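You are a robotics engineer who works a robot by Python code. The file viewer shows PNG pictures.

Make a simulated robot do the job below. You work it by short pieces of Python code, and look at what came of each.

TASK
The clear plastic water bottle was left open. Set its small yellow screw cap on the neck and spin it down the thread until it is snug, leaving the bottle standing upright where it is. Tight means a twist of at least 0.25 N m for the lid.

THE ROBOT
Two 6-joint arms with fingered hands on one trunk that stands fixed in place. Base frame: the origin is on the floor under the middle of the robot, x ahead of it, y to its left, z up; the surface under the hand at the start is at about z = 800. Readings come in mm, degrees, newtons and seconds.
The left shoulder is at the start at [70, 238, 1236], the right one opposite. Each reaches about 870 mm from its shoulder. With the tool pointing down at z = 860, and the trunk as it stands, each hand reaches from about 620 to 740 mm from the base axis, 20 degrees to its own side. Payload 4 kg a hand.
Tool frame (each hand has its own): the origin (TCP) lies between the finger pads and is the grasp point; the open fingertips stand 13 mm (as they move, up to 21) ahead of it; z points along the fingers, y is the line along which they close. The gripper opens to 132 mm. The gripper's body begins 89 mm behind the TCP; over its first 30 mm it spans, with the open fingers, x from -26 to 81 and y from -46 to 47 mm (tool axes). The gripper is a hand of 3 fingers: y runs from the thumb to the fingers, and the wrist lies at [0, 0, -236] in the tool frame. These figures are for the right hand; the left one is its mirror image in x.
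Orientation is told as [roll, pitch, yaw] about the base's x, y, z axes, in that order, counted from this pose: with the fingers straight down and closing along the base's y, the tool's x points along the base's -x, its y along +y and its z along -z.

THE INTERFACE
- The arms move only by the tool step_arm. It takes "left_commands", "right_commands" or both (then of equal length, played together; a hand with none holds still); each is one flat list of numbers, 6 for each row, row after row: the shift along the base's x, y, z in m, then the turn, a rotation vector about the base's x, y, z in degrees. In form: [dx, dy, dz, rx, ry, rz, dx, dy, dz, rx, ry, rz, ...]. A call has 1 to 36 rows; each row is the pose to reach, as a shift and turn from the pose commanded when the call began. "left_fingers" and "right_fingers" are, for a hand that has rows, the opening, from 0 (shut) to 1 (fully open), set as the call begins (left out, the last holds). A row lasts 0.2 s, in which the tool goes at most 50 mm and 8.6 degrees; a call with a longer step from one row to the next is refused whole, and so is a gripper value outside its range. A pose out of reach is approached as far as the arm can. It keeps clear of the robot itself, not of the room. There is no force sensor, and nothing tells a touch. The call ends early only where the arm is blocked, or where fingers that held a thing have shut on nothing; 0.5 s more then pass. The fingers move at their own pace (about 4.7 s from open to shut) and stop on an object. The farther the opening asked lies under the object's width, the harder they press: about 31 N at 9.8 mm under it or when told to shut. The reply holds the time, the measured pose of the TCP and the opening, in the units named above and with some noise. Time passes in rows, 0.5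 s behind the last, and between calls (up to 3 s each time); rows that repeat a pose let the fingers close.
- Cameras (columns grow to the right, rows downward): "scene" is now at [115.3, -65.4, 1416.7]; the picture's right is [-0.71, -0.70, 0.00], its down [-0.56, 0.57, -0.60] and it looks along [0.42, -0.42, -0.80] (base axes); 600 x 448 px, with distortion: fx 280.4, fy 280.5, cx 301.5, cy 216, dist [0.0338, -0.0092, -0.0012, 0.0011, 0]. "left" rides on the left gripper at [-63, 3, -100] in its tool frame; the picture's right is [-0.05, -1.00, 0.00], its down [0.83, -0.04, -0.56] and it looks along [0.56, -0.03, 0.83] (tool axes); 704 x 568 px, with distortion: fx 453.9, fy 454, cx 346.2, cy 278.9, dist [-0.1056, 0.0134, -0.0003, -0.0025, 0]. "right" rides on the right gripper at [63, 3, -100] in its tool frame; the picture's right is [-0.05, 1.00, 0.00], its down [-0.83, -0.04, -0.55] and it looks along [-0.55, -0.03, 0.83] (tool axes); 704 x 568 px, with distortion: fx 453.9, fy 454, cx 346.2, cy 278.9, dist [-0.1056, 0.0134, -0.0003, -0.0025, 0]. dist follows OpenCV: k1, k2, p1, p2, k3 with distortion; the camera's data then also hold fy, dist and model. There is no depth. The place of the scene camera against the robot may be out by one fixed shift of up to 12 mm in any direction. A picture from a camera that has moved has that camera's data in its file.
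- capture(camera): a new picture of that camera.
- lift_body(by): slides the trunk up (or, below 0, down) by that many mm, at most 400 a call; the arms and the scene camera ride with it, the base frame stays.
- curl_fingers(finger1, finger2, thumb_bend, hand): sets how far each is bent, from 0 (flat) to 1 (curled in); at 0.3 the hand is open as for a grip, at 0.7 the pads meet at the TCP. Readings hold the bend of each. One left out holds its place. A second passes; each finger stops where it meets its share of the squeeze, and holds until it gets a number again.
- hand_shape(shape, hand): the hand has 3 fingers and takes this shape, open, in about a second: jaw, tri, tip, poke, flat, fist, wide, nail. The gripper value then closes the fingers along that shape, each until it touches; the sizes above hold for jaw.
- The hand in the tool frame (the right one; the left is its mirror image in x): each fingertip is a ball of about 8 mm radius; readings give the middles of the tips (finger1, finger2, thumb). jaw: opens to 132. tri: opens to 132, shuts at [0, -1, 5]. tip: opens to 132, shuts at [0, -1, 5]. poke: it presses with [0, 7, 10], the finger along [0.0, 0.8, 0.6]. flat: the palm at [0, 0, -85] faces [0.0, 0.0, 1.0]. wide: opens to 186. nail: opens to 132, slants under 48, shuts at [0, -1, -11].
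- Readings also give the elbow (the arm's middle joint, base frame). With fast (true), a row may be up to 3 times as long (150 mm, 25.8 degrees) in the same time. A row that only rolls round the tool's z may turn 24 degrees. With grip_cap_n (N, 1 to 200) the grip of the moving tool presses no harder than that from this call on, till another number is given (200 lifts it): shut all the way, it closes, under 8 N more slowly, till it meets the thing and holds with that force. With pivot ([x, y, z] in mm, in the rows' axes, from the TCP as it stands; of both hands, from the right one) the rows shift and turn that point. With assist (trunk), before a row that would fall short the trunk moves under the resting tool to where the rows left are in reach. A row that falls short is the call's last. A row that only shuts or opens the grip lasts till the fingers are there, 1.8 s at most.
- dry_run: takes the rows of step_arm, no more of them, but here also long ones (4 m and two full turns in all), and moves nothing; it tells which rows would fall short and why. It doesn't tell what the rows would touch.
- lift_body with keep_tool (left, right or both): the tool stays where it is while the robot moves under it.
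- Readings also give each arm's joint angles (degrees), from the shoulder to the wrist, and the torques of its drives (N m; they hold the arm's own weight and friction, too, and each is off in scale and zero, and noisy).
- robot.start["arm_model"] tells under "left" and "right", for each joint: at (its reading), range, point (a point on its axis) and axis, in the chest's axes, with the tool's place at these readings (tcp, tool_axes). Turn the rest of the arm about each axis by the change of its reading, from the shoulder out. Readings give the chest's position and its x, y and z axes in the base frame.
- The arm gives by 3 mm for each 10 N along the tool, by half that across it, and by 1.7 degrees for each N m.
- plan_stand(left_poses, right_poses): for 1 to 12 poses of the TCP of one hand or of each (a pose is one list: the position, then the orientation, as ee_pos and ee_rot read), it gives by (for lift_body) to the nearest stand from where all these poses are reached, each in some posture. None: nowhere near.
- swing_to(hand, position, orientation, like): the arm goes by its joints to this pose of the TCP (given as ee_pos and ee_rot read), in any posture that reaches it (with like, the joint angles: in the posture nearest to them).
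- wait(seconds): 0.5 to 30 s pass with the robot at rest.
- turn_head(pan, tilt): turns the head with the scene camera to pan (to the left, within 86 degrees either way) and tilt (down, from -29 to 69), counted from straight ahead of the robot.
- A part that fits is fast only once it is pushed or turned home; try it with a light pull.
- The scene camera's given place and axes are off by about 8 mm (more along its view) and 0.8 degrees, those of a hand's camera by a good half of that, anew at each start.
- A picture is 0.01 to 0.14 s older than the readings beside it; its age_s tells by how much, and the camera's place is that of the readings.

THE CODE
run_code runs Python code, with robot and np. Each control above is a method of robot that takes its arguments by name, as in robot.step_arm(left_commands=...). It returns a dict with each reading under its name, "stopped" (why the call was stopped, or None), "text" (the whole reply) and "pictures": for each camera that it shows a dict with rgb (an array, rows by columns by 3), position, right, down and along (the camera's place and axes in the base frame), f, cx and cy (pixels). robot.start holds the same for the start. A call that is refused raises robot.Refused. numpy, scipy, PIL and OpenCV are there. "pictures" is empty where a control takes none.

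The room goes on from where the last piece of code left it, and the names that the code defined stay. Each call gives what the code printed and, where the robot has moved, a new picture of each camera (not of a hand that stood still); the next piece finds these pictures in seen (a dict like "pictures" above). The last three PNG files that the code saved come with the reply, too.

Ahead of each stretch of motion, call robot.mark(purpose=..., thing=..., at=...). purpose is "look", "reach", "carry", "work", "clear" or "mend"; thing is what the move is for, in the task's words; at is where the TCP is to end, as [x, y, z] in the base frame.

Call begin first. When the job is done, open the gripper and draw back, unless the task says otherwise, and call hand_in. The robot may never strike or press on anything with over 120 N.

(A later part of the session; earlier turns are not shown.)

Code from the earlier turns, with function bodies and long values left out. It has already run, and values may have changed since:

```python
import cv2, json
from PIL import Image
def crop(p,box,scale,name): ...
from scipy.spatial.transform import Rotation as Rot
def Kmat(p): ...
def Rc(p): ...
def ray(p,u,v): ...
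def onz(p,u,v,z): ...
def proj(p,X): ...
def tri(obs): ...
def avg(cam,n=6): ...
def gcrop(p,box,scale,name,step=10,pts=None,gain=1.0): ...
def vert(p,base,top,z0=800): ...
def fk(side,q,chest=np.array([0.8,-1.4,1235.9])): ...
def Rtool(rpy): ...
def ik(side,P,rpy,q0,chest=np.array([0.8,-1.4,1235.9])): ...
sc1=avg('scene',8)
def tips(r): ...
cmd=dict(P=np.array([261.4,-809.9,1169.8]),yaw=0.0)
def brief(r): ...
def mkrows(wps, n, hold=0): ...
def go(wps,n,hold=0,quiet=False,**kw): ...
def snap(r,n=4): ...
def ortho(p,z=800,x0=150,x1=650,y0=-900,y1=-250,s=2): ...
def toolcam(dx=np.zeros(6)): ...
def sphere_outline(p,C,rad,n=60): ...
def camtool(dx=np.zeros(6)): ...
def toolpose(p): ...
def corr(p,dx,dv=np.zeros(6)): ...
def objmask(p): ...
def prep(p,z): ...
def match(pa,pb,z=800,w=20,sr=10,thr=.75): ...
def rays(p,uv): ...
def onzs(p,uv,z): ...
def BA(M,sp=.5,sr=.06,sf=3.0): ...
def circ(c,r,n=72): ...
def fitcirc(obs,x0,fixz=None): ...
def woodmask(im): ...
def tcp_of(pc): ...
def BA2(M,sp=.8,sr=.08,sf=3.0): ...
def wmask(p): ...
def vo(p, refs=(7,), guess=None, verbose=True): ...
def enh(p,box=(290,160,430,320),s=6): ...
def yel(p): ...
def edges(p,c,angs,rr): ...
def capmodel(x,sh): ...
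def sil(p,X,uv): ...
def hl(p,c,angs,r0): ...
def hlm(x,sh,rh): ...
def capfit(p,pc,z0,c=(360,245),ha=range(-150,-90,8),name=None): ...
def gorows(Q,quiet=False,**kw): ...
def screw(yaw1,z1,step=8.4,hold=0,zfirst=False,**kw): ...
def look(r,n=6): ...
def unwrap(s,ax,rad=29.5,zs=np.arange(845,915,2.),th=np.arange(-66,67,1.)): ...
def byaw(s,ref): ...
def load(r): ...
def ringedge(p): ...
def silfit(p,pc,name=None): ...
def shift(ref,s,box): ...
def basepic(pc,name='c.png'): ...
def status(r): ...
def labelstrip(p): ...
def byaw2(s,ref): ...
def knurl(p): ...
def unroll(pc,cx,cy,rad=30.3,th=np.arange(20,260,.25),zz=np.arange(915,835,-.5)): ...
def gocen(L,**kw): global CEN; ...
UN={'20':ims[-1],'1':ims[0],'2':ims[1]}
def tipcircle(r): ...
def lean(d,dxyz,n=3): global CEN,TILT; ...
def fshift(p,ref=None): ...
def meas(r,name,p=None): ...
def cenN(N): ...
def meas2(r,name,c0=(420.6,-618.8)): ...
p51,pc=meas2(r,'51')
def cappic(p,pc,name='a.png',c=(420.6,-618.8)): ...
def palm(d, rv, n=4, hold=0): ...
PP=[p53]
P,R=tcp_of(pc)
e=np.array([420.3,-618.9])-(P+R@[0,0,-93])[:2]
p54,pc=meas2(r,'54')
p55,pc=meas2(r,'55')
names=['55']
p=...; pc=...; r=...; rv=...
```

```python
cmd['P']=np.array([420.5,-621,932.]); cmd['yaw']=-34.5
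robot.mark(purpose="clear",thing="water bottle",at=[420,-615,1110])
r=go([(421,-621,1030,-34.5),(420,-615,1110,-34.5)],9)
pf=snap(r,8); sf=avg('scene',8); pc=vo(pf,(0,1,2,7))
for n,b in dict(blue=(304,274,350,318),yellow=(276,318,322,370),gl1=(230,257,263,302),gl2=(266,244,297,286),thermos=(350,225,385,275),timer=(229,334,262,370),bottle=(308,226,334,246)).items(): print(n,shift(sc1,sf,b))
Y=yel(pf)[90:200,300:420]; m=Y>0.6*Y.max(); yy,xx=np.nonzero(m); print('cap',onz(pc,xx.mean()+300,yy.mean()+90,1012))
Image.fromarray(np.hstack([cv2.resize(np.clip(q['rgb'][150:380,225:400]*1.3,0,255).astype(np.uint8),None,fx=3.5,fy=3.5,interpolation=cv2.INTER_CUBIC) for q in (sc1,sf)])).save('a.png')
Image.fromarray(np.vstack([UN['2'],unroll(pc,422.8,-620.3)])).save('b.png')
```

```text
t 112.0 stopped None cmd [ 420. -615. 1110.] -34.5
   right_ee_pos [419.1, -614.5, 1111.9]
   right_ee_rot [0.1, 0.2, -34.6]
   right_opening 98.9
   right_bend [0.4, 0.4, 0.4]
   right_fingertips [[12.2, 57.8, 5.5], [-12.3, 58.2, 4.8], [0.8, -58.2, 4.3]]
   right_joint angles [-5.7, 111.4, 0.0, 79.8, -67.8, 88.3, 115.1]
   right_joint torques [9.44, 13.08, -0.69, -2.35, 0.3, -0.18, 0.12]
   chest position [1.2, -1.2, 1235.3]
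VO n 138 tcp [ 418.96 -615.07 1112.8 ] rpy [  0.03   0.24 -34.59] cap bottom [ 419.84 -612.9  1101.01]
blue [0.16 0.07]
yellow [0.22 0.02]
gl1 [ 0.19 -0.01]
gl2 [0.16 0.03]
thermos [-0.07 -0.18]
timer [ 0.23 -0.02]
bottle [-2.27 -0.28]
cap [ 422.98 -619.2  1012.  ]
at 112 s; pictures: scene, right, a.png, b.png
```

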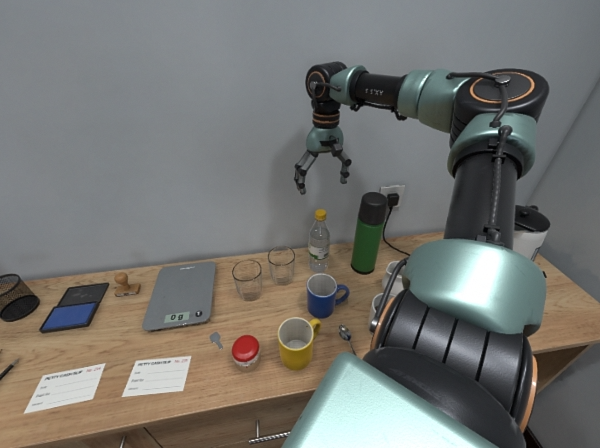

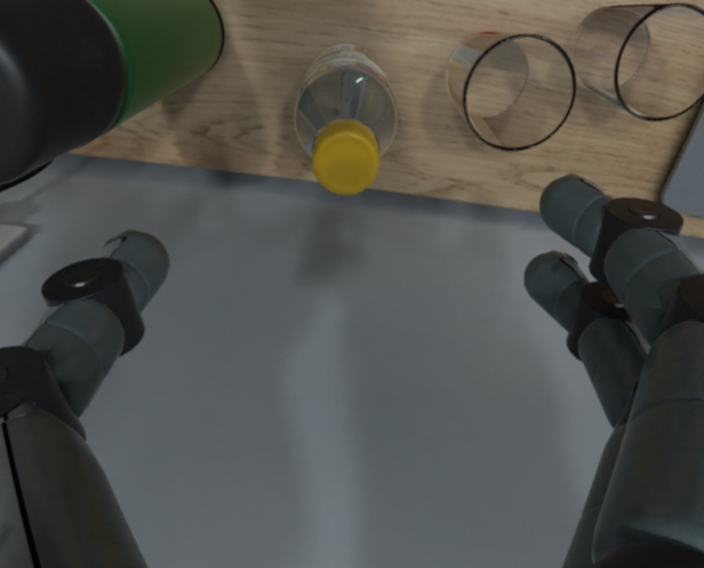

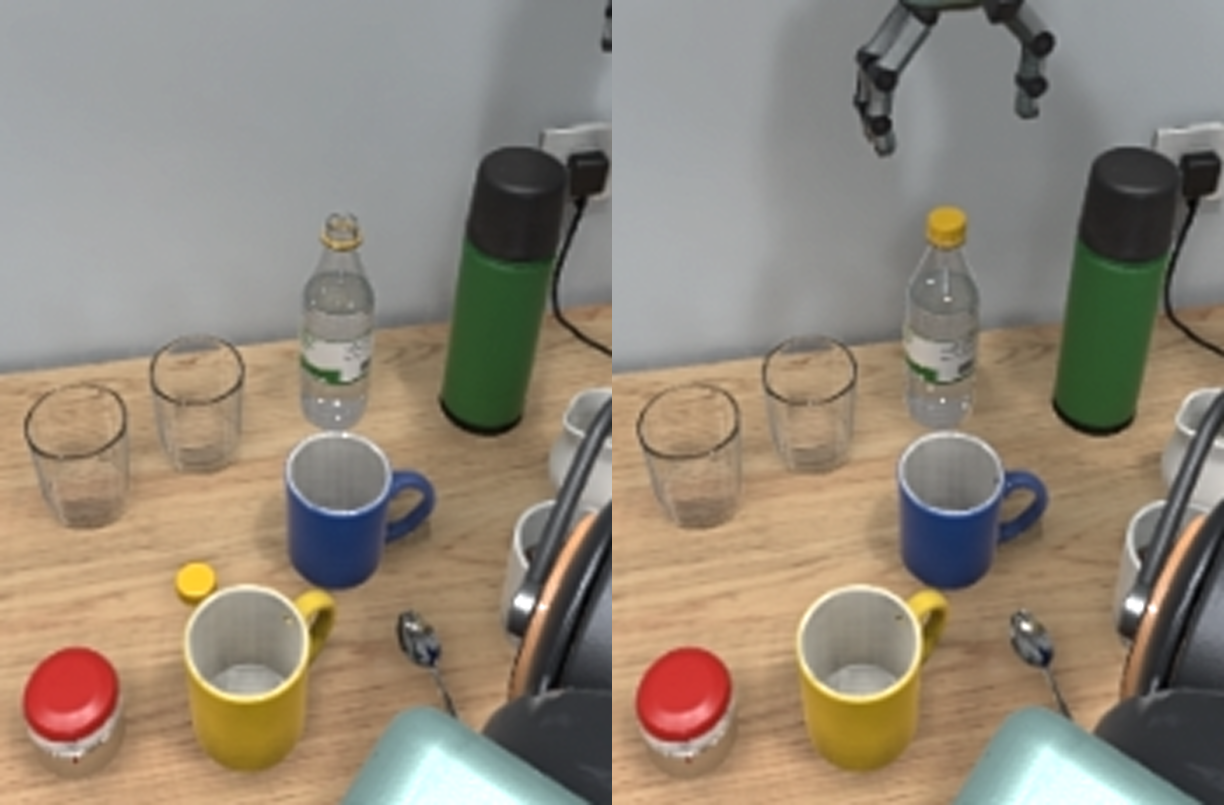

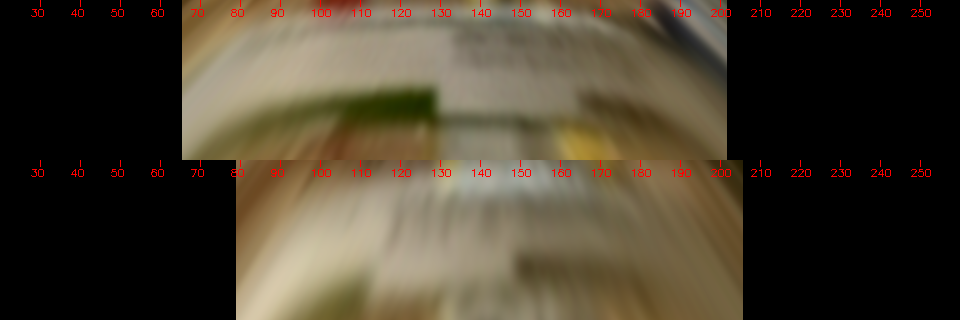

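Request:
hand_in()

```text
Handed in.
```

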